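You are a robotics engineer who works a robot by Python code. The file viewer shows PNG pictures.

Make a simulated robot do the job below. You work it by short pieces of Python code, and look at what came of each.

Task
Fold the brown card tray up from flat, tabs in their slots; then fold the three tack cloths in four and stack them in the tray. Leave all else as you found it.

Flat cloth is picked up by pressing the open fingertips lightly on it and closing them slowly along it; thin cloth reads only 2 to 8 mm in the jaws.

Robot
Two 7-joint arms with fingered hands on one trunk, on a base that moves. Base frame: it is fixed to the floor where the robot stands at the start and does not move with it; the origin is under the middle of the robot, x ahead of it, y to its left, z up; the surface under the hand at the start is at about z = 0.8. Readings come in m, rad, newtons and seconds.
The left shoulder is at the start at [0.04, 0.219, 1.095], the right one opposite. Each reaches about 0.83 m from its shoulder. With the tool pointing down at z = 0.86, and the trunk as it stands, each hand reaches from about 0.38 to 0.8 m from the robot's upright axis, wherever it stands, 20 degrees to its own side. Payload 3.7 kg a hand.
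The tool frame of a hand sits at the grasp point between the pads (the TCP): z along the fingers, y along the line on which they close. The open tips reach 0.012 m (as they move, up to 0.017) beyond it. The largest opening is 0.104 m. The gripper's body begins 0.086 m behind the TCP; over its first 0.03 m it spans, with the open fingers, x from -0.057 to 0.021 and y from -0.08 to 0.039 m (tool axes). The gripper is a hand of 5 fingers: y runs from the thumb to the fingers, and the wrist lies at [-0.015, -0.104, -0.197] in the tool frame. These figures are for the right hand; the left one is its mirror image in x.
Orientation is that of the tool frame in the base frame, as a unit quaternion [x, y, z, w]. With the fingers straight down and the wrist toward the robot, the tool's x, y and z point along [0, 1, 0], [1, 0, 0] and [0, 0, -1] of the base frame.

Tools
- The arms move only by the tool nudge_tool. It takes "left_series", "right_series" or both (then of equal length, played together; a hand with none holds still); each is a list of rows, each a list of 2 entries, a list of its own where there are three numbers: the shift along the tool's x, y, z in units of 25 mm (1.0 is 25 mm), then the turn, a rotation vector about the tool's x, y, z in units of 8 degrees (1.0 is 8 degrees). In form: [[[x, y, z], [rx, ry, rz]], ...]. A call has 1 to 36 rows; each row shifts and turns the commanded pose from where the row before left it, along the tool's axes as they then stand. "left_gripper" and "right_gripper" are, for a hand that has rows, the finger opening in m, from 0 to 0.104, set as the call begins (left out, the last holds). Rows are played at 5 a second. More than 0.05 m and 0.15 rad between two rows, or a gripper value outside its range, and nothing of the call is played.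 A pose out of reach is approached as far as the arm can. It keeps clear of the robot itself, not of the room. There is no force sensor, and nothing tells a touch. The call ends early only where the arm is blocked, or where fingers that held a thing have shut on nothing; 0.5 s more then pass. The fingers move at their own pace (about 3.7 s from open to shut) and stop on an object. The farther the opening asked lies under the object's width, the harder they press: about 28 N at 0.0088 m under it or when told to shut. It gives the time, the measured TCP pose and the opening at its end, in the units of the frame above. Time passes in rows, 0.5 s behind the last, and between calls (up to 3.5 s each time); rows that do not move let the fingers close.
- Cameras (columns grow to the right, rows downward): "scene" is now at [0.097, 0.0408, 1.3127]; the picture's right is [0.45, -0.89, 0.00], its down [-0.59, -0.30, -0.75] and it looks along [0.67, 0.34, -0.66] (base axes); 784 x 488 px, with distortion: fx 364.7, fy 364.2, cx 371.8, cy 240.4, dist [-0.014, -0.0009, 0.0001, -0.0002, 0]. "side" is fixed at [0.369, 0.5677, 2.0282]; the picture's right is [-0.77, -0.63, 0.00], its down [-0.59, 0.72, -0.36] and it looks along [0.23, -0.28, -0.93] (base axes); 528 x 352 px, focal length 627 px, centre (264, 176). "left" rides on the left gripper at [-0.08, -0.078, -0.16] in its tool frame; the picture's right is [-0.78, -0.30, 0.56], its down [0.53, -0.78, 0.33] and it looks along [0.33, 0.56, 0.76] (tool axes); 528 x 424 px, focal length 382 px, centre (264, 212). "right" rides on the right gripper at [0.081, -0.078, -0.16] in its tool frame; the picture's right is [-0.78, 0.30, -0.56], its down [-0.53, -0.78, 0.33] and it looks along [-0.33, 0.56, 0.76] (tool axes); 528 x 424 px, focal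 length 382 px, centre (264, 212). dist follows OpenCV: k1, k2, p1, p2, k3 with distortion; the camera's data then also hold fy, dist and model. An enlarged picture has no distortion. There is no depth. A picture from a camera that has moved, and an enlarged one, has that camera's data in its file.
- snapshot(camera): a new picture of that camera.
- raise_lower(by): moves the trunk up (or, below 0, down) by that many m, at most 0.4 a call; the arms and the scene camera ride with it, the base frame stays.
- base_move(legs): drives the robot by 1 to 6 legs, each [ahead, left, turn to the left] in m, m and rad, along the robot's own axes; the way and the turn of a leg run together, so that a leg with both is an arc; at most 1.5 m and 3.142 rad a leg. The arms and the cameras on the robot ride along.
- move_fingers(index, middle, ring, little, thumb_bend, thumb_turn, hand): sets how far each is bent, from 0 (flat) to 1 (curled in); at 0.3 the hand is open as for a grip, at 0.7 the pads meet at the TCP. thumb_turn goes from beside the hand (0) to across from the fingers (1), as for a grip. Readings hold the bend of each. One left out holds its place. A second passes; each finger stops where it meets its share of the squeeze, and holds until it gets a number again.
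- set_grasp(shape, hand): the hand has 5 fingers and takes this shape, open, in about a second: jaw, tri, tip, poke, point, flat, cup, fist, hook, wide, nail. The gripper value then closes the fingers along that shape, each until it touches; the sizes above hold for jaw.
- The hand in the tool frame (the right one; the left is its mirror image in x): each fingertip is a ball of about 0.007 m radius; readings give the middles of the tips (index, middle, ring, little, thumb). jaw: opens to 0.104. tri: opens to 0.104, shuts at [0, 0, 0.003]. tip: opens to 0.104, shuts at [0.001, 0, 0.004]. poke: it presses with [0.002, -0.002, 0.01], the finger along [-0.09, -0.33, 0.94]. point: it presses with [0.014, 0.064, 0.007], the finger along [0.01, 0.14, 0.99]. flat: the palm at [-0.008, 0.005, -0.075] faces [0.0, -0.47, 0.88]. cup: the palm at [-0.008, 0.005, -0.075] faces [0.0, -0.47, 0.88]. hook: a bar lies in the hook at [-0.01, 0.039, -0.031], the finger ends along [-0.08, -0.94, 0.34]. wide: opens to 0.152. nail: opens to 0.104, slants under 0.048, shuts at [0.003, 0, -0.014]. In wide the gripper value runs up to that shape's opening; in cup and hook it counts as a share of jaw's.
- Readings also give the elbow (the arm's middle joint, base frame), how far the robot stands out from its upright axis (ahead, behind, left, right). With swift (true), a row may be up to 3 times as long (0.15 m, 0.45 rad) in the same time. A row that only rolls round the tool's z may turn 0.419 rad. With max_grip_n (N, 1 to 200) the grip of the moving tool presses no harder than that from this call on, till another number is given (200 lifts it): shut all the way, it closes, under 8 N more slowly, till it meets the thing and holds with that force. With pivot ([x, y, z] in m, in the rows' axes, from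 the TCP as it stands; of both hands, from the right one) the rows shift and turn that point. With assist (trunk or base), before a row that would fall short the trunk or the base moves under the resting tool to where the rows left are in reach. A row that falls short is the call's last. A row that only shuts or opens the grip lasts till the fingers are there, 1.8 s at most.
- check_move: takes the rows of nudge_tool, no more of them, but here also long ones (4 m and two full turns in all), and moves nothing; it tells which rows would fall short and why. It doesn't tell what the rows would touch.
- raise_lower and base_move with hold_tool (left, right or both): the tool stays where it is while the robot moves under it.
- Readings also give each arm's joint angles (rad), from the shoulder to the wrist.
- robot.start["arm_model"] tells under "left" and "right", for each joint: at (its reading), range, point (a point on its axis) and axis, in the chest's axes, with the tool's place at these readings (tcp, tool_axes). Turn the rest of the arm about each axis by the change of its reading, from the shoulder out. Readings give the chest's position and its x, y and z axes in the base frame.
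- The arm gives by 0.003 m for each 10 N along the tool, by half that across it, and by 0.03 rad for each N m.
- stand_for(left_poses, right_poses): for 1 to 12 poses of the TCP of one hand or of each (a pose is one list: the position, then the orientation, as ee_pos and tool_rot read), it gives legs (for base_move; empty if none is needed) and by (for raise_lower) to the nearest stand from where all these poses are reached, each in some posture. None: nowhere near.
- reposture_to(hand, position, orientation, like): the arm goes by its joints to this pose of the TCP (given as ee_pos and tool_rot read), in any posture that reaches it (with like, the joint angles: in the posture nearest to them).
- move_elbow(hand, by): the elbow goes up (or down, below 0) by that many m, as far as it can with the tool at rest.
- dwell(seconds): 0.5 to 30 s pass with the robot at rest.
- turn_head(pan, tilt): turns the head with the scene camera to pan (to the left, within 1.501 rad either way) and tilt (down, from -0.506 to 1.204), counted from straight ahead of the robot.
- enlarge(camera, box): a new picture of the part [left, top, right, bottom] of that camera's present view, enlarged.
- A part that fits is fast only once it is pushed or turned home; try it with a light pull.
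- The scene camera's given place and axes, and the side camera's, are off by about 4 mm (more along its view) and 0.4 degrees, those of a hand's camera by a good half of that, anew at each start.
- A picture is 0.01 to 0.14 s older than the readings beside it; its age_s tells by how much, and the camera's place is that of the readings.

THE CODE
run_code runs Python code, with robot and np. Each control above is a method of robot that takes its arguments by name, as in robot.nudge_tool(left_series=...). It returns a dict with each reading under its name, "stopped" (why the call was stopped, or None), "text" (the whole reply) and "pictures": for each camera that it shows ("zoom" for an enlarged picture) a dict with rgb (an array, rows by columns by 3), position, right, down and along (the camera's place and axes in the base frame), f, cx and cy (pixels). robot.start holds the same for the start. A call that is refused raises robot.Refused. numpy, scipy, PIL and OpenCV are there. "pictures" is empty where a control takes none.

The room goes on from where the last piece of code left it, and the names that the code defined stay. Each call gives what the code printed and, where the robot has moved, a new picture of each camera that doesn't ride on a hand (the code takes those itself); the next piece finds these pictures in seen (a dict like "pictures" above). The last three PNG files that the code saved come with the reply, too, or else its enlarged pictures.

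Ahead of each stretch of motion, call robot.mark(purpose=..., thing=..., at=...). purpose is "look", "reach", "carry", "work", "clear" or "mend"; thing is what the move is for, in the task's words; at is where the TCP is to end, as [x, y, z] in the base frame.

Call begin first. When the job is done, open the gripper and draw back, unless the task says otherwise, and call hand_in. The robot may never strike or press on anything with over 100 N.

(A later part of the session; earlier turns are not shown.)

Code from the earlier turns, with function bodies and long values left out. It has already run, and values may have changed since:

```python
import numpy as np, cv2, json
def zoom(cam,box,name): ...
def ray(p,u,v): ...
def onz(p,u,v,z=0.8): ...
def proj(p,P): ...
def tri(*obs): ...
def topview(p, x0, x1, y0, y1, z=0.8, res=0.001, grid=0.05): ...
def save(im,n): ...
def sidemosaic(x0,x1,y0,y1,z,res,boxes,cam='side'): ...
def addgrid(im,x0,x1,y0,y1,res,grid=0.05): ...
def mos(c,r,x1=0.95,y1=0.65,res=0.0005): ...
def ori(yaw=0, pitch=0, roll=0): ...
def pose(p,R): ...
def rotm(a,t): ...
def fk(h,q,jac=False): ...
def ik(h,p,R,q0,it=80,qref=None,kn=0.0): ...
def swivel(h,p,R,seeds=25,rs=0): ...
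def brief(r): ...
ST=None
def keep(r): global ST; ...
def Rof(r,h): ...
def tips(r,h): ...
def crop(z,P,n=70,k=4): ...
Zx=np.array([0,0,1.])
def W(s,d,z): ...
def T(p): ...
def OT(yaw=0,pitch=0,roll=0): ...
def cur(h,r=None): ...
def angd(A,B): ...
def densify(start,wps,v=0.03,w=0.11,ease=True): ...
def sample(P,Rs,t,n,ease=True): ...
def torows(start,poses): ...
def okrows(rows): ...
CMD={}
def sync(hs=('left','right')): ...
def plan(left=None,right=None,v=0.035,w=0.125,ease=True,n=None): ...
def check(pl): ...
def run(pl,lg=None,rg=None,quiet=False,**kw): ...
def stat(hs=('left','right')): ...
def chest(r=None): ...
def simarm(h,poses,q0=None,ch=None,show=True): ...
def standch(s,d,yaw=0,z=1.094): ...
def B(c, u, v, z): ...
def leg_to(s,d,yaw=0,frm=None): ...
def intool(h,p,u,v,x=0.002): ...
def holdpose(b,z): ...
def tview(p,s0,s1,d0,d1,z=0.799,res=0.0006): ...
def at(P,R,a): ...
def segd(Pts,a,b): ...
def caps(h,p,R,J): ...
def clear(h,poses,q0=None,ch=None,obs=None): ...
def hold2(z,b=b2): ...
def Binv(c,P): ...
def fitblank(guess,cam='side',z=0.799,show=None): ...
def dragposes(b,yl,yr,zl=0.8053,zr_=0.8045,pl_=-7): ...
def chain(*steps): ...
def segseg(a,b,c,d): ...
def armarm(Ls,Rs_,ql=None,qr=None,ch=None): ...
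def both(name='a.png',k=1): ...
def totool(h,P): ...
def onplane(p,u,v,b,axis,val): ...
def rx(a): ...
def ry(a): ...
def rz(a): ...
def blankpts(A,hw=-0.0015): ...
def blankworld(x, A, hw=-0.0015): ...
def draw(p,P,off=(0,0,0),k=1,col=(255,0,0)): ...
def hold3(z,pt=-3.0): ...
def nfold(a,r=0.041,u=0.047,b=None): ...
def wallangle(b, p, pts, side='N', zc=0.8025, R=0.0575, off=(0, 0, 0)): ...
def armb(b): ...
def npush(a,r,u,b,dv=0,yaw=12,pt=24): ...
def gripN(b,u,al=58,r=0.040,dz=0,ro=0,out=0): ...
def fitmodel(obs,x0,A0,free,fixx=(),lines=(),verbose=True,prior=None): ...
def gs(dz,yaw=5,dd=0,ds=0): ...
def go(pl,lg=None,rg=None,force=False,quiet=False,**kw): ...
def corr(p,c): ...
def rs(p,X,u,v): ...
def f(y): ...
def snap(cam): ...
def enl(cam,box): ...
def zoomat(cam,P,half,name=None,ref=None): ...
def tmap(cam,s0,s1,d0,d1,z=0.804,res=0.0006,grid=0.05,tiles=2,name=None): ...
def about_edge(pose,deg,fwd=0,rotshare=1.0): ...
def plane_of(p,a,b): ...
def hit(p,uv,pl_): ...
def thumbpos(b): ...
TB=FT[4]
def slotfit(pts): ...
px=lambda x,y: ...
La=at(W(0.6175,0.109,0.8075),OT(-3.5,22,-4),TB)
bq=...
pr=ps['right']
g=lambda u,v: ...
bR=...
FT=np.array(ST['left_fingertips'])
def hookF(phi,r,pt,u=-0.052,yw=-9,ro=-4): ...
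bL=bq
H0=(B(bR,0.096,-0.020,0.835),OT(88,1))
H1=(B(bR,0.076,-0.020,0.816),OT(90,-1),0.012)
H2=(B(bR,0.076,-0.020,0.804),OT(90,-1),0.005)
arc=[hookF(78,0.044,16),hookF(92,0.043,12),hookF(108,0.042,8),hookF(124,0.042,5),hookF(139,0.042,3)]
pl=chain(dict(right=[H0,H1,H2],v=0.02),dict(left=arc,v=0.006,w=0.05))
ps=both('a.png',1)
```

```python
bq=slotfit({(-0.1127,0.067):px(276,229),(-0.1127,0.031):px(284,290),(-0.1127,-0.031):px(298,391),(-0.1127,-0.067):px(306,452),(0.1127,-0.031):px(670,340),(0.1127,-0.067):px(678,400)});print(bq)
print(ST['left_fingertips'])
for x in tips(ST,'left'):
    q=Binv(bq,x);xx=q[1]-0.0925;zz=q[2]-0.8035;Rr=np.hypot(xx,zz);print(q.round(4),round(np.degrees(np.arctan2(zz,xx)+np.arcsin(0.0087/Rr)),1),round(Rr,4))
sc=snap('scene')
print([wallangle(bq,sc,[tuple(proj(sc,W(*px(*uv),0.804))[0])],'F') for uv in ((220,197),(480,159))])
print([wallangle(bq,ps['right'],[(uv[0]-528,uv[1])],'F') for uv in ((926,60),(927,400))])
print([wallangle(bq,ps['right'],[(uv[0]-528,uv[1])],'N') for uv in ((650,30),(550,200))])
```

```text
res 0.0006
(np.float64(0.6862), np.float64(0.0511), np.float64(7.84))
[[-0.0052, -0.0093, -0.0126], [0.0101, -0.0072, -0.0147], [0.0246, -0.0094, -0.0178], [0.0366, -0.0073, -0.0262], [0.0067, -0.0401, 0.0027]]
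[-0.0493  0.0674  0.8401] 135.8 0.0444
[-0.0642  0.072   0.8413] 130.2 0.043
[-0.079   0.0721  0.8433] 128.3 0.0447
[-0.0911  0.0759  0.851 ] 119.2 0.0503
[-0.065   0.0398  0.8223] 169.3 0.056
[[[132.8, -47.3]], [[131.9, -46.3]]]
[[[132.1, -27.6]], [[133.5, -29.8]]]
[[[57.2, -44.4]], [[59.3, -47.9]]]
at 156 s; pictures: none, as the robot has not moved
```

```python
bL=bq;FT=np.array(ST['left_fingertips'])
def thumbN(v,z,pt=8,u=-0.062,yw=-8,ro=-4): return at(B(bL,u,v,z),OT(bL[2]+yw,pt,ro),FT[4])
def pushN(phi,r,pt=8,**k):
    a=np.radians(phi);return thumbN(-0.0925-r*np.cos(a)-0.0095*np.sin(a),0.8035+r*np.sin(a)-0.0095*np.cos(a),pt,**k)
p0=hookF(147,0.044,2,u=-0.049,yw=-10)
pl=chain(dict(left=[p0],n=3),dict(left=[(*hookF(120,0.050,4,u=-0.049),0.012),(*hookF(100,0.068,6,u=-0.049),0.012),thumbN(0.0,0.882),thumbN(-0.125,0.876),(*thumbN(-0.139,0.852),0.012)],v=0.03))
print(len(pl['left']));clear('left',pl['left']);armarm(pl['left'],[CMD['right']])
robot.mark(purpose='work',thing='long walls of the card tray',at=list(pl['left'][-1][0]))
r=go(pl)
ps=both('a.png',1);print(np.array([Binv(bq,x) for x in tips(ST,'left')]))
tmap('scene',0.40,0.95,-0.14,0.24,z=0.804,res=0.0006,name='m.png');
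```

```text
17
left board clearance {'upper': 0.378, 'fore': 0.245, 'wrist': 0.193, 'palm': 0.092, 'fing': 0.037, 'cam': 0.235} lowest elbow 0.93 max err 0.0001 limit margin 0.26
arm-arm [(('fing', 'fing'), (0.04, 11)), (('fing', 'palm'), (0.052, 11)), (('cam', 'palm'), (0.056, 1)), (('palm', 'fing'), (0.064, 2))]
t 160.9 chest z 1.1548
left T [ 0.6505 -0.0555  0.8604] err mm [ 0.6  0.3 -0.3] rot err [-0.  -0.2 -0. ] gap 0.0206 bend [0.79, 0.79, 0.79, 0.79, 0.52, 1.0] elb [ 0.354 -0.24   0.934] 
    q [0.67, 0.478, -1.107, 2.246, 0.12, -1.716, 1.232]
[[-0.0475 -0.1129  0.871 ]
 [-0.0621 -0.1083  0.8732]
 [-0.077  -0.1088  0.8749]
 [-0.0893 -0.1062  0.8826]
 [-0.0614 -0.1388  0.8516]]
at 161 s; pictures: scene, side, a.png, m.png
```

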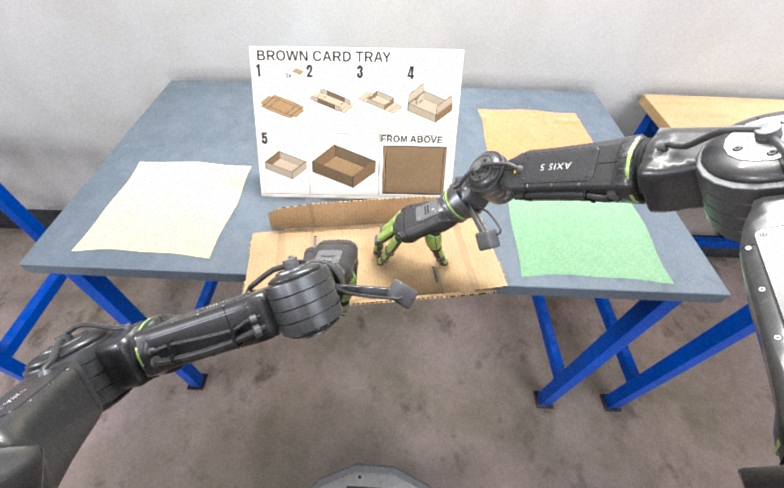

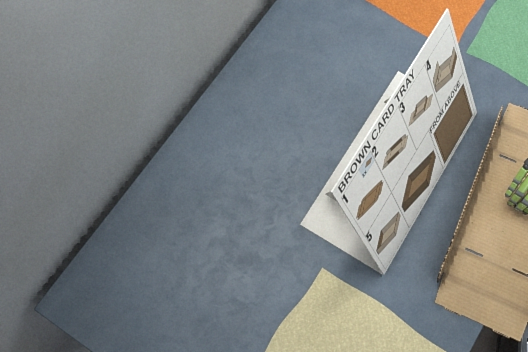

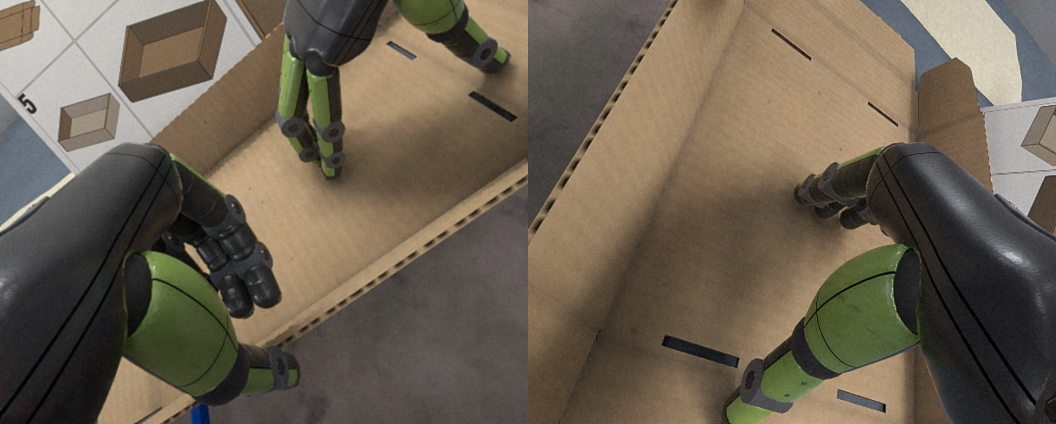

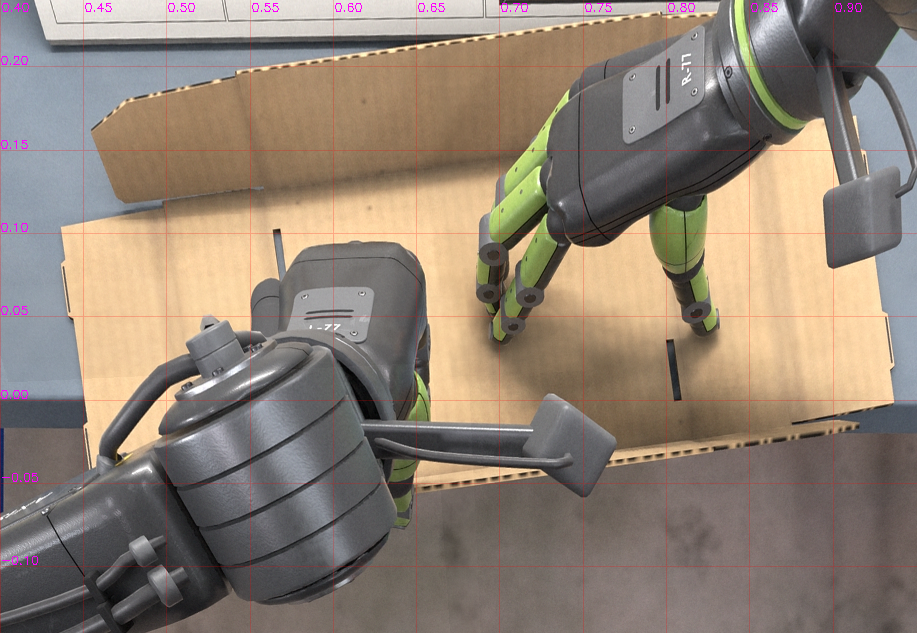

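```python
sc=snap('scene')
print([wallangle(bq,sc,[tuple(proj(sc,W(*px(*uv),0.804))[0])],'F') for uv in ((240,73),(480,39),(660,15))])
bR=slotfit({k:tuple(T(onz(ps['right'],u-528,v,0.8035))[:2]) for k,(u,v) in {(-0.1127,0.067):(897,124),(-0.1127,0.031):(869,102),(-0.1127,-0.031):(810,59),(-0.1127,-0.067):(773,30),(0.1127,-0.031):(739,362),(0.1127,-0.067):(663,340),(0.1127,0.031):(838,393),(0.1127,0.067):(886,408)}.items()});print(bR)
print([wallangle(bR,ps['right'],[(uv[0]-528,uv[1])],'F') for uv in ((983,110),(991,180))])
print([wallangle(bR,ps['right'],[(uv[0]-528,uv[1])],'N') for uv in ((650,27),(550,197))])
print([wallangle(bq,ps['left'],[uv],'F') for uv in ((160,131),(270,31))],[wallangle(bq,ps['left'],[uv],'N') for uv in ((330,311),(500,196))])
stat();print(ST['right_fingertips'])
```

```text
[[[76.5, 16.5]], [[75.8, 17.2]], [[76.4, 16.5]]]
res 0.0012
(np.float64(0.6817), np.float64(0.0545), np.float64(7.63))
[[[74.6, 50.7]], [[77.4, 47.6]]]
[[[51.6, -38.3]], [[54.2, -42.7]]]
[[[72.4, 55.8]], [None]] [[[54.6, -109.2]], [[54.5, -109.1]]]
t 160.9 chest z 1.1548
left T [ 0.6505 -0.0555  0.8604] err mm [ 0.6  0.3 -0.3] rot err [-0.  -0.2 -0. ] gap 0.0206 bend [0.79, 0.79, 0.79, 0.79, 0.52, 1.0] elb [ 0.354 -0.24   0.934] 
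    q [0.67, 0.478, -1.107, 2.246, 0.12, -1.716, 1.232]
right T [0.7557 0.0436 0.8147] err mm [-4.3  1.1 10.7] rot err [ 2.6 -0.2 -0. ] gap 0.0991 bend [0.31, 0.3, 0.3, 0.3, 0.05, 0.98] elb [ 1.024 -0.128  1.172] 
    q [1.67, 0.374, -2.281, 1.299, -0.407, 0.621, 1.735]
[[0.0055, 0.0568, 0.0026], [-0.0103, 0.0582, 0.0043], [-0.0275, 0.0594, 0.0], [-0.0433, 0.0569, -0.0183], [0.0003, -0.0604, 0.0006]]
at 161 s; pictures: none, as the robot has not moved
```

```python
bL=(bq[0],bq[1],bq[2])
arcN=[pushN(56,0.049),pushN(75,0.046),pushN(95,0.045,6),pushN(115,0.044,5),pushN(135,0.043,4),pushN(150,0.043,4),pushN(166,0.043,4)]
pl=chain(dict(left=arcN,v=0.009,w=0.06))
print(len(pl['left']));clear('left',pl['left']);armarm(pl['left'],[CMD['right']])
robot.mark(purpose='work',thing='near long wall of the card tray',at=list(pl['left'][-1][0]))
r=go(pl)
ps=both('a.png',1);print(np.array([Binv(bq,x) for x in tips(ST,'left')]))
tmap('scene',0.40,0.95,-0.14,0.24,z=0.804,res=0.0006,name='m.png');
```

```text
13
left board clearance {'upper': 0.407, 'fore': 0.327, 'wrist': 0.275, 'palm': 0.174, 'fing': 0.122, 'cam': 0.316} lowest elbow 0.93 max err 0.0001 limit margin 0.28
arm-arm [(('fing', 'fing'), (0.028, 10)), (('palm', 'fing'), (0.046, 12)), (('fing', 'palm'), (0.049, 8)), (('palm', 'palm'), (0.059, 12))]
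t 164.0 chest z 1.1542
left T [0.6405 0.0267 0.8383] err mm [ 2.1 -3.2  9.2] rot err [-0.1  0.8  0.2] gap 0.0298 bend [0.79, 0.79, 0.79, 0.79, 0.44, 1.0] elb [ 0.361 -0.218  0.95 ] 
    q [0.763, 0.452, -1.019, 1.906, 0.312, -1.501, 1.098]
[[-0.0461 -0.0293  0.8499]
 [-0.0607 -0.0244  0.8518]
 [-0.0755 -0.0248  0.8538]
 [-0.0878 -0.0215  0.8614]
 [-0.0619 -0.0677  0.8324]]
at 164 s; pictures: scene, side, a.png, m.png
```

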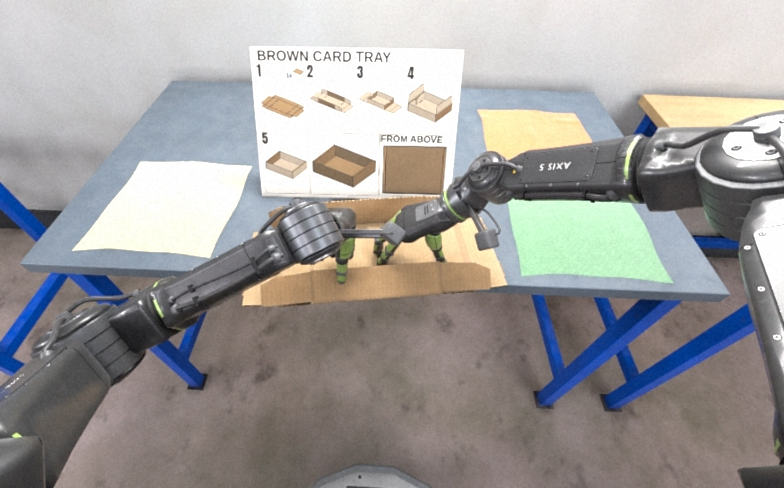

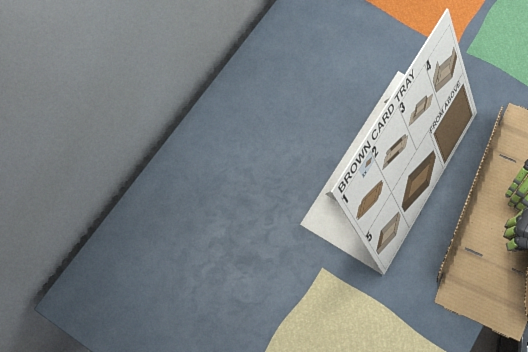

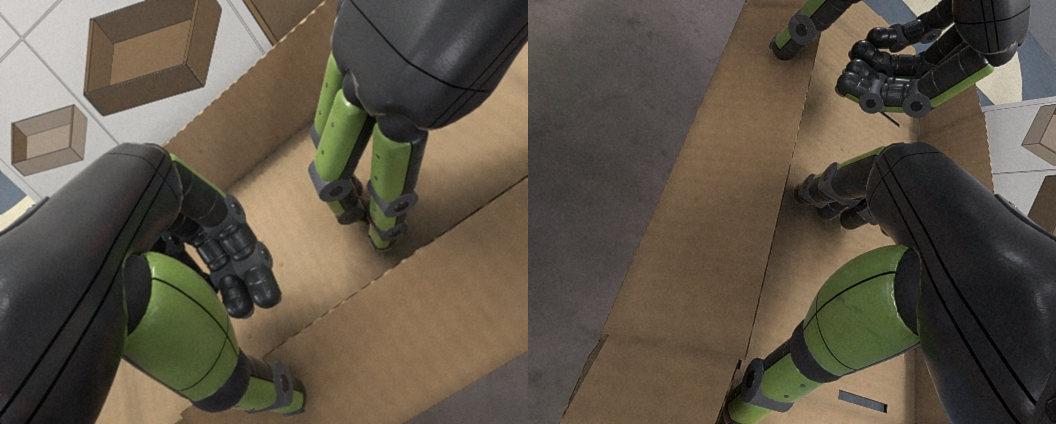

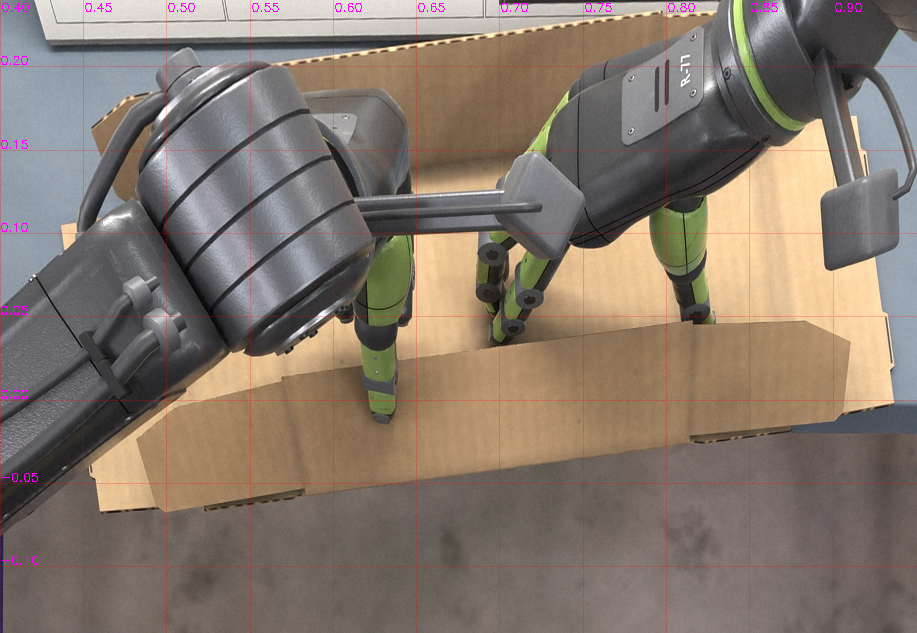

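```python
stat();print(np.array([Binv(bR,x) for x in tips(ST,'right')]))
z1=robot.enlarge(camera='right',box=[150,300,305,424])['pictures']['zoom'];save(z1['rgb'],'z1.png')
z2=zoomat('scene',tips(ST,'right')[4]+[0,0,0.02],28,'z2.png')
print([wallangle(bR,ps['right'],[(uv[0]-528,uv[1])],'N') for uv in ((805,100),(775,240),(748,345))])
print([wallangle(bq,ps['left'],[uv],'N') for uv in ((290,338),(400,261),(526,177))])
```

```text
t 164.0 chest z 1.1542
left T [0.6405 0.0267 0.8383] err mm [ 2.1 -3.2  9.2] rot err [-0.1  0.8  0.2] gap 0.0298 bend [0.79, 0.79, 0.79, 0.79, 0.44, 1.0] elb [ 0.361 -0.218  0.95 ] 
    q [0.763, 0.452, -1.019, 1.906, 0.312, -1.501, 1.098]
right T [0.7556 0.0425 0.8147] err mm [-4.4  0.  10.7] rot err [ 2.4 -0.4 -0.4] gap 0.0992 bend [0.31, 0.3, 0.3, 0.3, 0.15, 0.97] elb [ 1.023 -0.128  1.172] 
    q [1.672, 0.37, -2.285, 1.297, -0.407, 0.616, 1.74]
[[ 0.0146 -0.0192  0.8134]
 [ 0.0143 -0.0013  0.8119]
 [ 0.0166  0.0138  0.8164]
 [ 0.0217  0.0288  0.8348]
 [ 0.1307 -0.0303  0.8124]]
[[None], [None], [[145.7, 160.1]]]
[[[141.3, 173.7]], [[143.1, 171.6]], [[140.1, 175.2]]]
at 164 s; pictures: z1.png, z2.png
```

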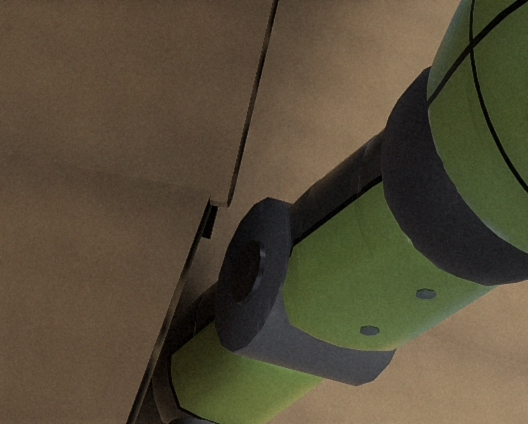

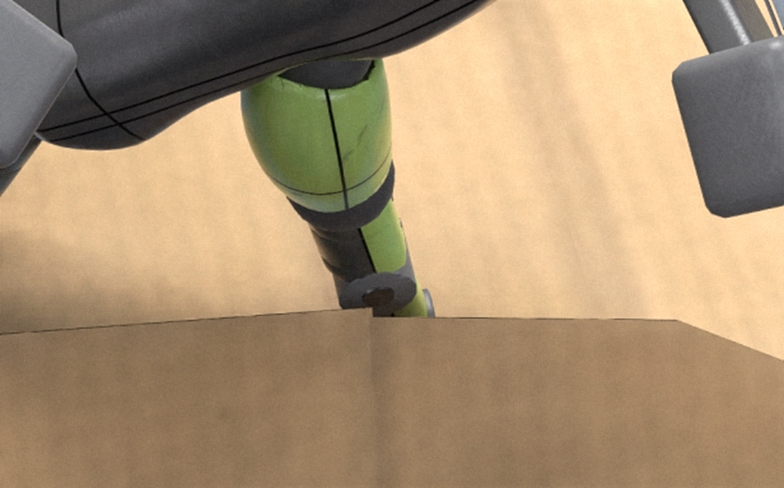

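```python
TJ=np.array([0,-0.06,0.002])
def earP(b,end,side,th,rho=0.062,h=0.038,lam=12,rad=0.0095):
    # end=-1 left,+1 right ; side=-1 near,+1 far ; th swing angle
    a=np.radians(th);u=end*(0.115+rho*np.cos(a)+rad*np.sin(a));v=side*(0.0925+h*np.tan(np.radians(lam))-rho*np.sin(a)+rad*np.cos(a))
    return B(b,u,v,0.8035+h)
def earpose(b,end,side,th,yaw,pt=25,ro=0,dz=0,**k): return at(earP(b,end,side,th,**k)+Zx*dz,OT(yaw,pt,ro),TJ)
NL=[earpose(bq,-1,-1,t,y) for t,y in ((-20,-35),(0,-35),(30,-32),(60,-28),(90,-22),(120,-15),(150,-8))]
rel=[pushN(125,0.047,8),pushN(95,0.050,16,u=-0.07,yw=-20),NL[0]]
pl=plan(left=rel,v=0.022);res=clear('left',pl['left']);simarm('left',pl['left']);q1=res[-1][0]
FL=[earpose(bq,-1,1,t,y) for t,y in ((-12,-55),(0,-55),(30,-50),(60,-42),(90,-32),(120,-20),(150,-8))]
res=clear('left',NL+FL,q1);simarm('left',NL,q1);simarm('left',FL,res[6][0]);armarm(NL+FL,[CMD['right']],q1)
```

```text
left board clearance {'upper': 0.409, 'fore': 0.336, 'wrist': 0.284, 'palm': 0.183, 'fing': 0.129, 'cam': 0.324} lowest elbow 0.95 max err 0.0000 limit margin 0.19
left 0 err 0.0000 q [ 0.75  0.47 -1.03  1.92  0.28 -1.48  1.11] elb [ 0.36 -0.23  0.95] wr [ 0.61 -0.1   1.02] reach 0.383
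left 2 err 0.0000 q [ 0.72  0.53 -1.05  2.1   0.2  -1.49  1.13] elb [ 0.34 -0.24  0.95] wr [ 0.6  -0.14  1.03] reach 0.339
left 4 err 0.0000 q [ 0.66  0.68 -1.08  2.24  0.15 -1.27  1.06] elb [ 0.3  -0.27  0.96] wr [ 0.57 -0.17  1.02] reach 0.301
left 6 err 0.0000 q [ 0.59  0.94 -1.08  2.32  0.18 -0.92  0.98] elb [ 0.24 -0.31  1.  ] wr [ 0.51 -0.19  1.01] reach 0.281
left 8 err 0.0000 q [ 0.56  1.15 -1.07  2.31  0.21 -0.6   0.92] elb [ 0.2  -0.35  1.04] wr [ 0.45 -0.19  1.  ] reach 0.283
left board clearance {'upper': 0.4, 'fore': 0.169, 'wrist': 0.13, 'palm': 0.068, 'fing': 0.022, 'cam': 0.196} lowest elbow 0.94 max err 0.0001 limit margin 0.02
left 0 err 0.0000 q [ 0.56  1.15 -1.07  2.31  0.21 -0.6   0.92] elb [ 0.2  -0.35  1.04] wr [ 0.45 -0.19  1.  ] reach 0.283
left 1 err 0.0000 q [ 0.61  1.16 -1.09  2.25  0.29 -0.55  0.88] elb [ 0.2  -0.34  1.04] wr [ 0.44 -0.18  1.  ] reach 0.301
left 3 err 0.0000 q [ 0.7   0.97 -1.08  2.08  0.31 -0.68  0.87] elb [ 0.23 -0.3   1.02] wr [ 0.47 -0.12  1.  ] reach 0.343
left 4 err 0.0000 q [ 0.7   0.83 -1.05  2.04  0.21 -0.85  0.94] elb [ 0.26 -0.28  0.99] wr [ 0.51 -0.11  1.  ] reach 0.353
left 6 err 0.0001 q [ 0.65  0.55 -1.06  2.07 -0.08 -1.28  1.09] elb [ 0.33 -0.25  0.94] wr [ 0.6  -0.14  1.  ] reach 0.347
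left 0 err 0.0001 q [ 1.69  0.49 -2.55  1.02  0.76  0.63  1.1 ] elb [ 0.35 -0.15  1.17] wr [0.39 0.09 1.  ] reach 0.552
left 1 err 0.0000 q [ 1.71  0.53 -2.53  1.11  0.76  0.59  1.05] elb [ 0.34 -0.15  1.18] wr [0.39 0.08 1.  ] reach 0.540
left 3 err 0.0000 q [ 1.49  0.83 -1.96  1.57  0.93 -0.05  0.6 ] elb [ 0.26 -0.21  1.13] wr [ 0.43 -0.    1.  ] reach 0.460
left 4 err 0.0000 q [ 1.08  0.81 -1.39  1.7   0.55 -0.46  0.77] elb [ 0.27 -0.22  1.05] wr [ 0.48 -0.03  1.  ] reach 0.434
left 6 err 0.0000 q [ 0.93  0.51 -1.17  1.62  0.12 -0.98  1.1 ] elb [ 0.35 -0.2   0.99] wr [ 0.58 -0.02  1.  ] reach 0.450
arm-arm [(('fing', 'fing'), (0.034, 6)), (('fing', 'palm'), (0.048, 6)), (('cam', 'palm'), (0.067, 13)), (('palm', 'fing'), (0.069, 6))]
at 164 s; pictures: none, as the robot has not moved
```

```python
stat()
pl=plan(left=rel,v=0.022)
for p_,R_ in pl['left']: print(np.round(Binv(bq,p_+R_@FT[4]),3),np.round(Binv(bq,p_+R_@FT[0]),3))
robot.mark(purpose='reach',thing='near left ear of the card tray',at=list(NL[0][0]))
r=go(pl)
r=keep(robot.set_grasp(shape='jaw',hand='left'));stat(['left']);print(ST['left_fingertips'])
ps=both('a.png',1);print(np.array([Binv(bq,x) for x in tips(ST,'left')]))
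tmap('scene',0.40,0.95,-0.14,0.24,z=0.804,res=0.0006,name='m.png');
```

```text
t 164.0 chest z 1.1542
left T [0.6405 0.0267 0.8383] err mm [ 2.1 -3.2  9.2] rot err [-0.1  0.8  0.2] gap 0.0298 bend [0.79, 0.79, 0.79, 0.79, 0.44, 1.0] elb [ 0.361 -0.218  0.95 ] 
    q [0.763, 0.452, -1.019, 1.906, 0.312, -1.501, 1.098]
right T [0.7556 0.0425 0.8147] err mm [-4.4  0.  10.7] rot err [ 2.4 -0.4 -0.4] gap 0.0992 bend [0.31, 0.3, 0.3, 0.3, 0.15, 0.97] elb [ 1.023 -0.128  1.172] 
    q [1.672, 0.37, -2.285, 1.297, -0.407, 0.616, 1.74]
[-0.062 -0.057  0.83 ] [-0.047 -0.03   0.848]
[-0.062 -0.069  0.844] [-0.048 -0.042  0.864]
[-0.064 -0.082  0.852] [-0.049 -0.058  0.873]
[-0.068 -0.095  0.854] [-0.051 -0.073  0.878]
[-0.077 -0.104  0.853] [-0.058 -0.086  0.878]
[-0.095 -0.11   0.852] [-0.074 -0.095  0.877]
[-0.121 -0.113  0.851] [-0.099 -0.101  0.877]
[-0.151 -0.113  0.85 ] [-0.128 -0.104  0.876]
[-0.162 -0.113  0.849] [-0.139 -0.105  0.876]
t 167.0 chest z 1.1545
left T [ 0.5663 -0.0573  0.868 ] err mm [-0.   0.4 -0.7] rot err [ 0.2 -0.   0.2] gap 0.0206 bend [0.79, 0.79, 0.79, 0.79, 0.52, 1.0] elb [ 0.202 -0.342  1.036] 
    q [0.557, 1.147, -1.073, 2.327, 0.201, -0.63, 0.929]
t 168.0 chest z 1.1545
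left T [ 0.5663 -0.0574  0.8681] err mm [-0.   0.3 -0.6] rot err [ 0.2 -0.   0.2] gap 0.0979 bend [0.31, 0.32, 0.34, 0.37, 0.33, 0.98] elb [ 0.202 -0.342  1.036] 
    q [0.557, 1.148, -1.073, 2.327, 0.199, -0.63, 0.929]
[[-0.0055, 0.0573, 0.0029], [0.0105, 0.0561, 0.005], [0.0276, 0.0532, 0.0012], [0.0433, 0.0521, -0.0158], [-0.0004, -0.059, 0.0015]]
[[-0.0934 -0.0558  0.8896]
 [-0.1054 -0.0451  0.8872]
 [-0.1208 -0.0366  0.8895]
 [-0.1378 -0.0321  0.9045]
 [-0.1692 -0.1303  0.8419]]
at 168 s; pictures: scene, side, a.png, m.png
```

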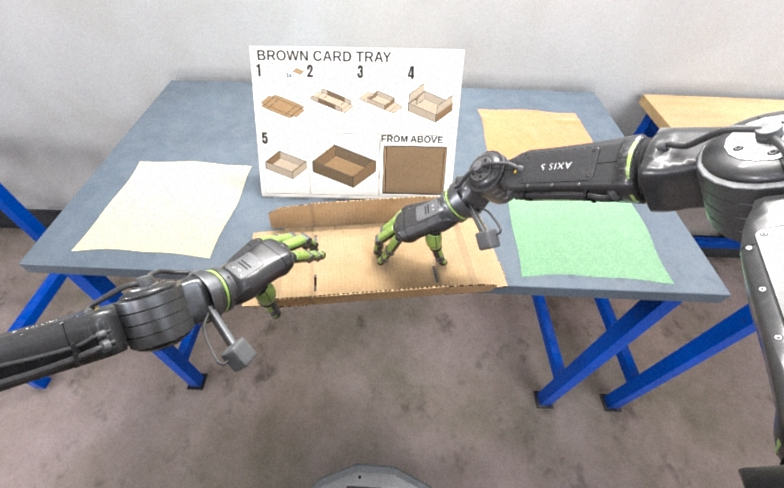

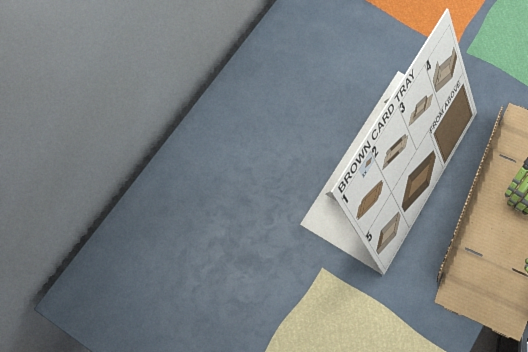

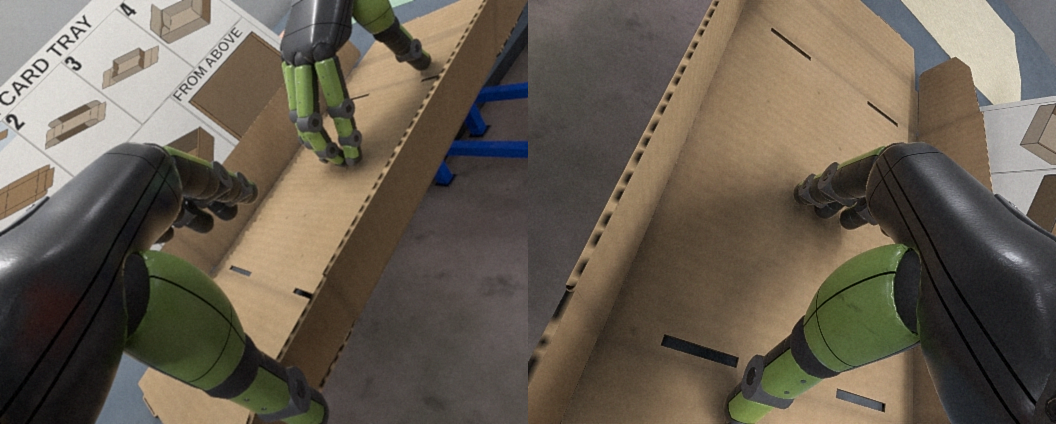

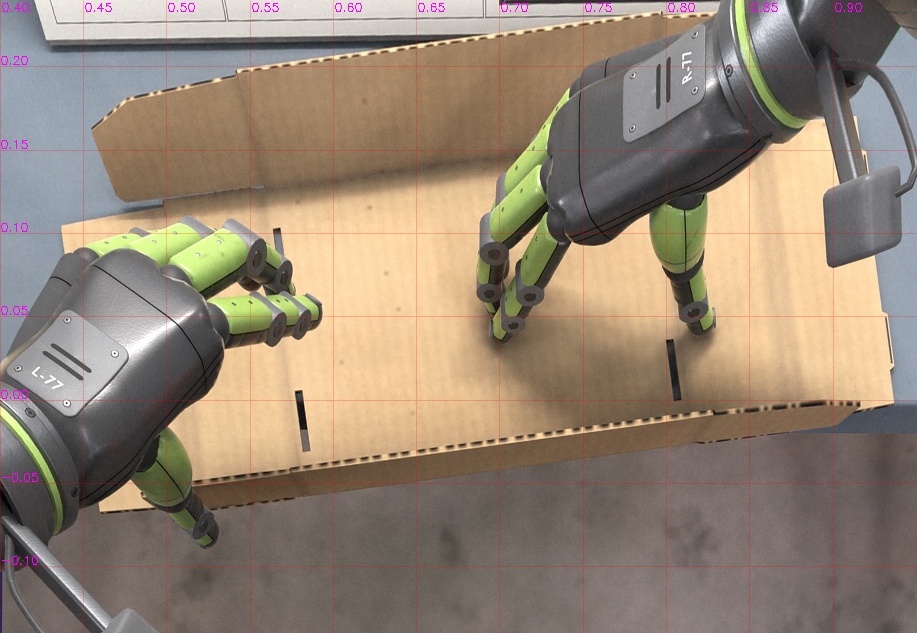

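```python
sc=snap('scene')
print([wallangle(bq,sc,[tuple(proj(sc,W(*px(*uv),0.804))[0])],'N') for uv in ((320,466),(690,414))])
NL=[earpose(bq,-1,-1,t,y,lam=l) for t,y,l in ((0,-35,6),(22,-33,3),(45,-30,3),(68,-27,6),(90,-22,10),(110,-17,14),(130,-12,16),(150,-8,16))]
pl=plan(left=NL,v=0.013,w=0.07);print(len(pl['left']))
robot.mark(purpose='work',thing='near left ear of the card tray',at=list(NL[-1][0]))
r=go(pl)
ps=both('a.png',1);print(np.array([Binv(bq,x) for x in tips(ST,'left')]))
tmap('scene',0.40,0.95,-0.14,0.24,z=0.804,res=0.0006,name='m.png');
```

```text
[[[71.9, -136.2]], [[72.4, -136.8]]]
15
t 172.4 chest z 1.155
left T [0.6369 0.0327 0.8682] err mm [-0.1  1.1 -0.5] rot err [ 0.2 -0.1  0. ] gap 0.0935 bend [0.3, 0.3, 0.3, 0.31, 0.38, 0.97] elb [ 0.331 -0.249  0.942] 
    q [0.667, 0.56, -1.096, 2.082, -0.091, -1.302, 1.114]
[[-0.0306  0.0387  0.8899]
 [-0.0467  0.0449  0.89  ]
 [-0.0639  0.0484  0.8938]
 [-0.081   0.0419  0.9098]
 [-0.0637 -0.0587  0.8429]]
at 174 s; pictures: scene, side, a.png, m.png
```

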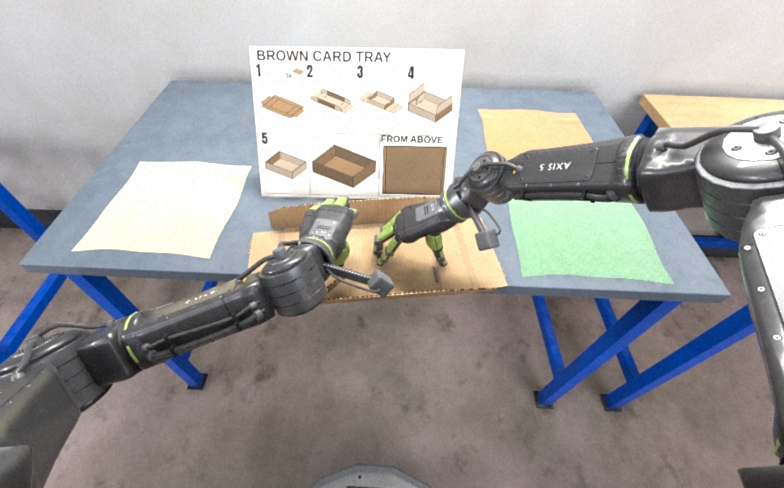

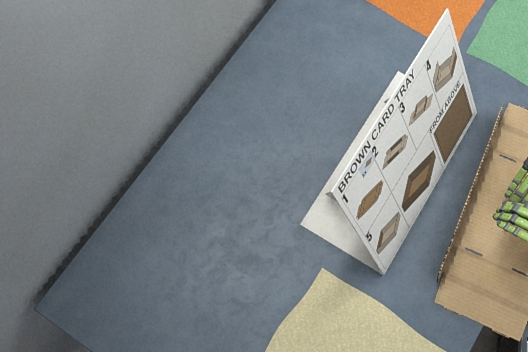

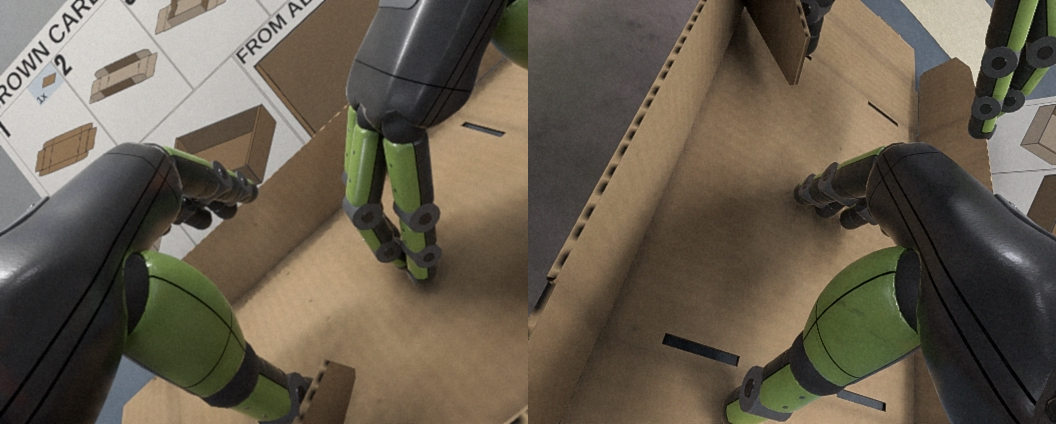

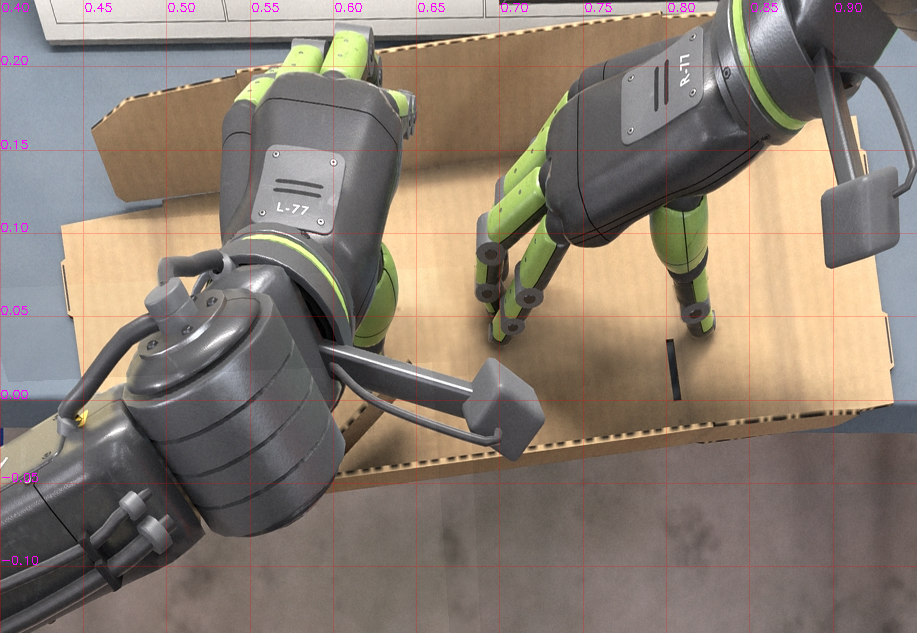

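```python
via=[(*earpose(bq,-1,-1,115,-15,dz=0.018,lam=14),0.02),(*earpose(bq,-1,-1,85,-25,dz=0.05,lam=14),0.025),earpose(bq,-1,1,15,-45,dz=0.048),(*earpose(bq,-1,1,-10,-48,dz=0.03,lam=16),0.02),(*earpose(bq,-1,1,-8,-48,lam=16),0.015)]
FL=[earpose(bq,-1,1,t,y,lam=l) for t,y,l in ((22,-46,3),(45,-42,3),(68,-37,6),(90,-30,10),(110,-23,14),(130,-16,16),(152,-10,16))]
pl=chain(dict(left=via,v=0.035),dict(left=FL,v=0.014,w=0.07));print(len(pl['left']))
res=clear('left',pl['left']);armarm(pl['left'],[CMD['right']])
print(np.array([Binv(bq,p_+R_@TJ) for p_,R_ in pl['left']]).round(3))
print(check(pl)['text'][:60])
```

```text
26
left board clearance {'upper': 0.398, 'fore': 0.181, 'wrist': 0.139, 'palm': 0.068, 'fing': 0.019, 'cam': 0.205} lowest elbow 0.95 max err 0.0001 limit margin 0.38
arm-arm [(('fing', 'fing'), (0.038, 0)), (('fing', 'palm'), (0.052, 0)), (('cam', 'palm'), (0.067, 25)), (('palm', 'fing'), (0.073, 0))]
[[-0.072 -0.058  0.843]
 [-0.087 -0.046  0.852]
 [-0.107 -0.041  0.869]
 [-0.127 -0.042  0.891]
 [-0.147 -0.022  0.891]
 [-0.164  0.023  0.891]
 [-0.175  0.071  0.89 ]
 [-0.177  0.102  0.888]
 [-0.174  0.122  0.875]
 [-0.175  0.123  0.862]
 [-0.175  0.122  0.847]
 [-0.175  0.121  0.841]
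 [-0.176  0.116  0.841]
 [-0.177  0.103  0.842]
 [-0.177  0.088  0.842]
 [-0.174  0.074  0.842]
 [-0.167  0.059  0.842]
 [-0.154  0.046  0.842]
 [-0.14   0.04   0.842]
 [-0.127  0.038  0.842]
 [-0.115  0.038  0.842]
 [-0.102  0.041  0.842]
 [-0.09   0.045  0.842]
 [-0.079  0.052  0.842]
 [-0.068  0.062  0.842]
 [-0.065  0.066  0.842]]
rows 26 every row is in reach
left fingertips at the last pose, as now bent (base frame): [[0.373, 0.0, 0.891], [0.375, 0.017, 0.89], [0.376, 0.034, 0.894], [0.366, 0.049, 0.91], [0.271, 0.013, 0.844]]
every row is in reach
left fingertips at the last pose, as n
at 176 s; pictures: scene, side
```

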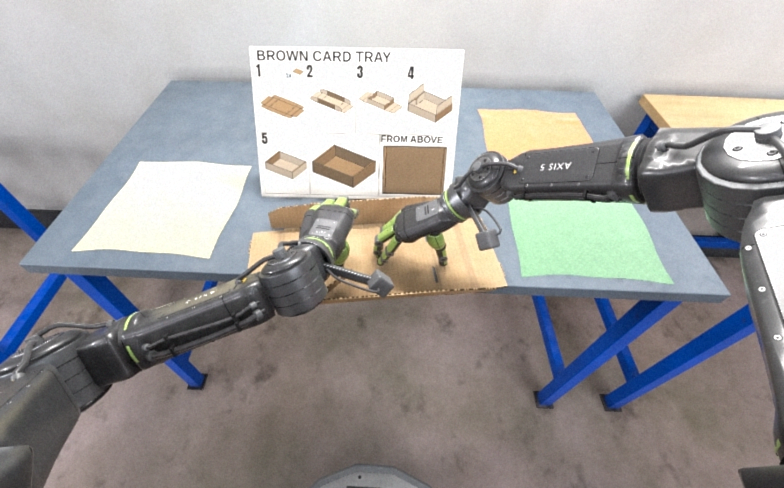

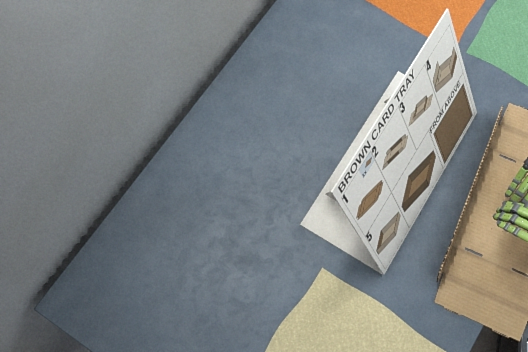

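```python
robot.mark(purpose='work',thing='far left ear of the card tray',at=list(FL[-1][0]))
r=go(pl)
ps=both('a.png',1);print(np.array([Binv(bq,x) for x in tips(ST,'left')]))
tmap('scene',0.40,0.95,-0.14,0.24,z=0.804,res=0.0006,name='m.png');
```

```text
t 181.8 chest z 1.1538
left T [0.6226 0.1611 0.868 ] err mm [ 0.2  0.9 -0.7] rot err [ 0.2 -0.2  0.1] gap 0.1038 bend [0.3, 0.3, 0.3, 0.31, 0.33, 0.97] elb [ 0.363 -0.208  0.959] 
    q [0.803, 0.443, -0.962, 1.611, 0.108, -0.969, 0.89]
[[-0.0255  0.1672  0.8898]
 [-0.0414  0.1739  0.8899]
 [-0.0585  0.178   0.8937]
 [-0.0759  0.1721  0.9097]
 [-0.0645  0.0664  0.8406]]
at 183 s; pictures: scene, side, a.png, m.png
```

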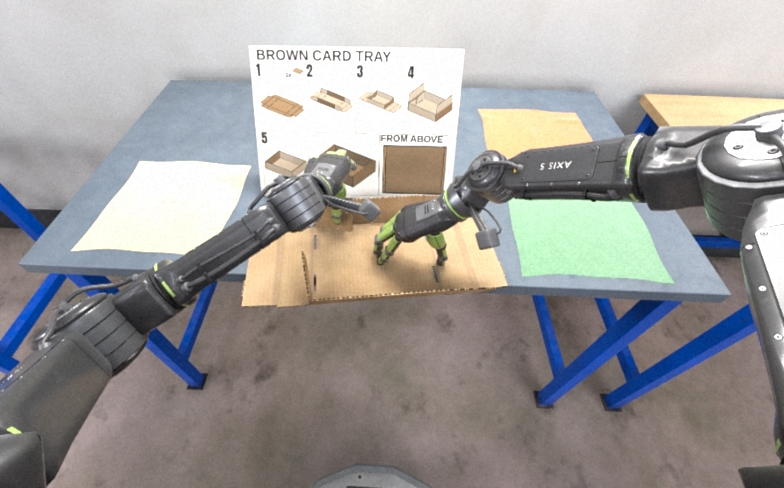

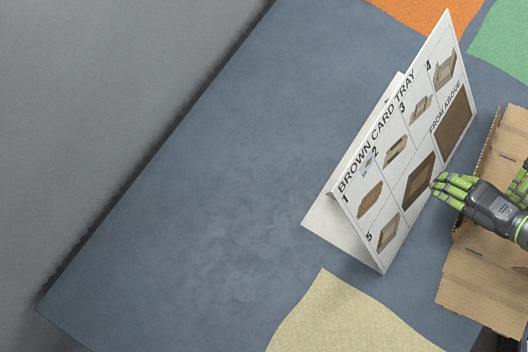

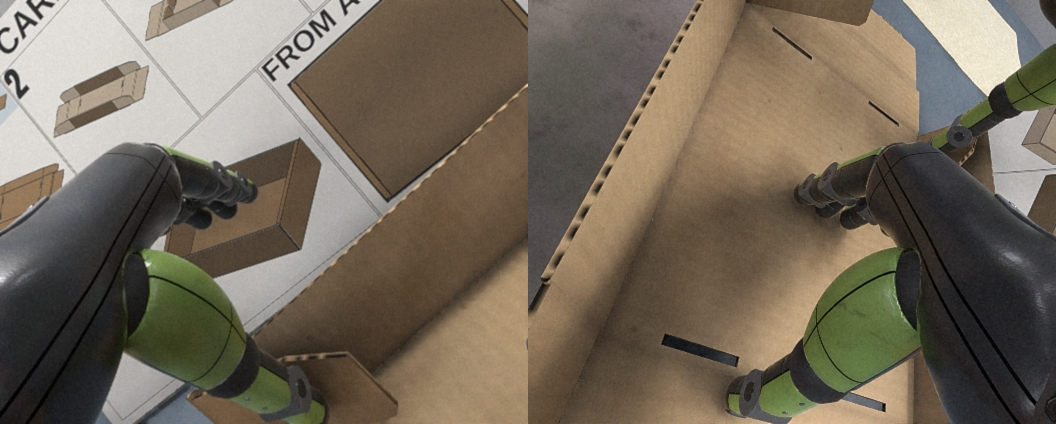

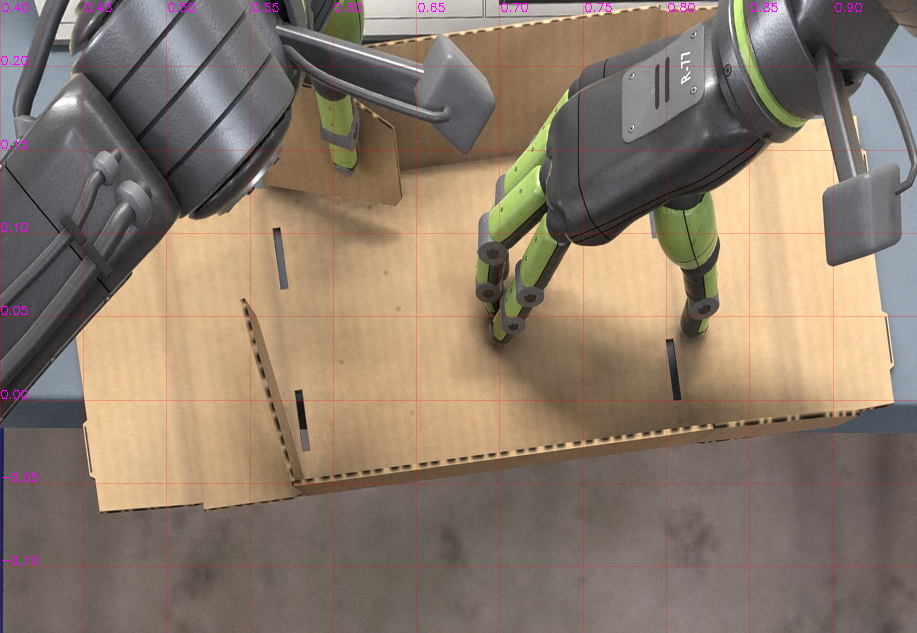

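```python
sc=snap('scene')
wa=lambda pts,side:[wallangle(bq,sc,[tuple(proj(sc,W(*px(*uv),0.804))[0])],side) for uv in pts]
print('N',wa(((320,480),(690,429)),'N'));print('F',wa(((400,41),(640,7)),'F'))
print([wallangle(bR,ps['right'],[(uv[0]-528,uv[1])],'N') for uv in ((688,22),(560,252))])
z1=zoomat('scene',B(bq,-0.13,-0.04,0.83),42,'z1.png')
z2=zoomat('side',B(bq,-0.13,0.03,0.83),70,'z2.png')
```

```text
N [[[65.4, -128.4]], [[65.5, -128.4]]]
F [[[68.1, 25.5]], [[67.1, 26.5]]]
[[[66.1, -63.4]], [[65.9, -63.0]]]
at 186 s; pictures: z1.png, z2.png
```

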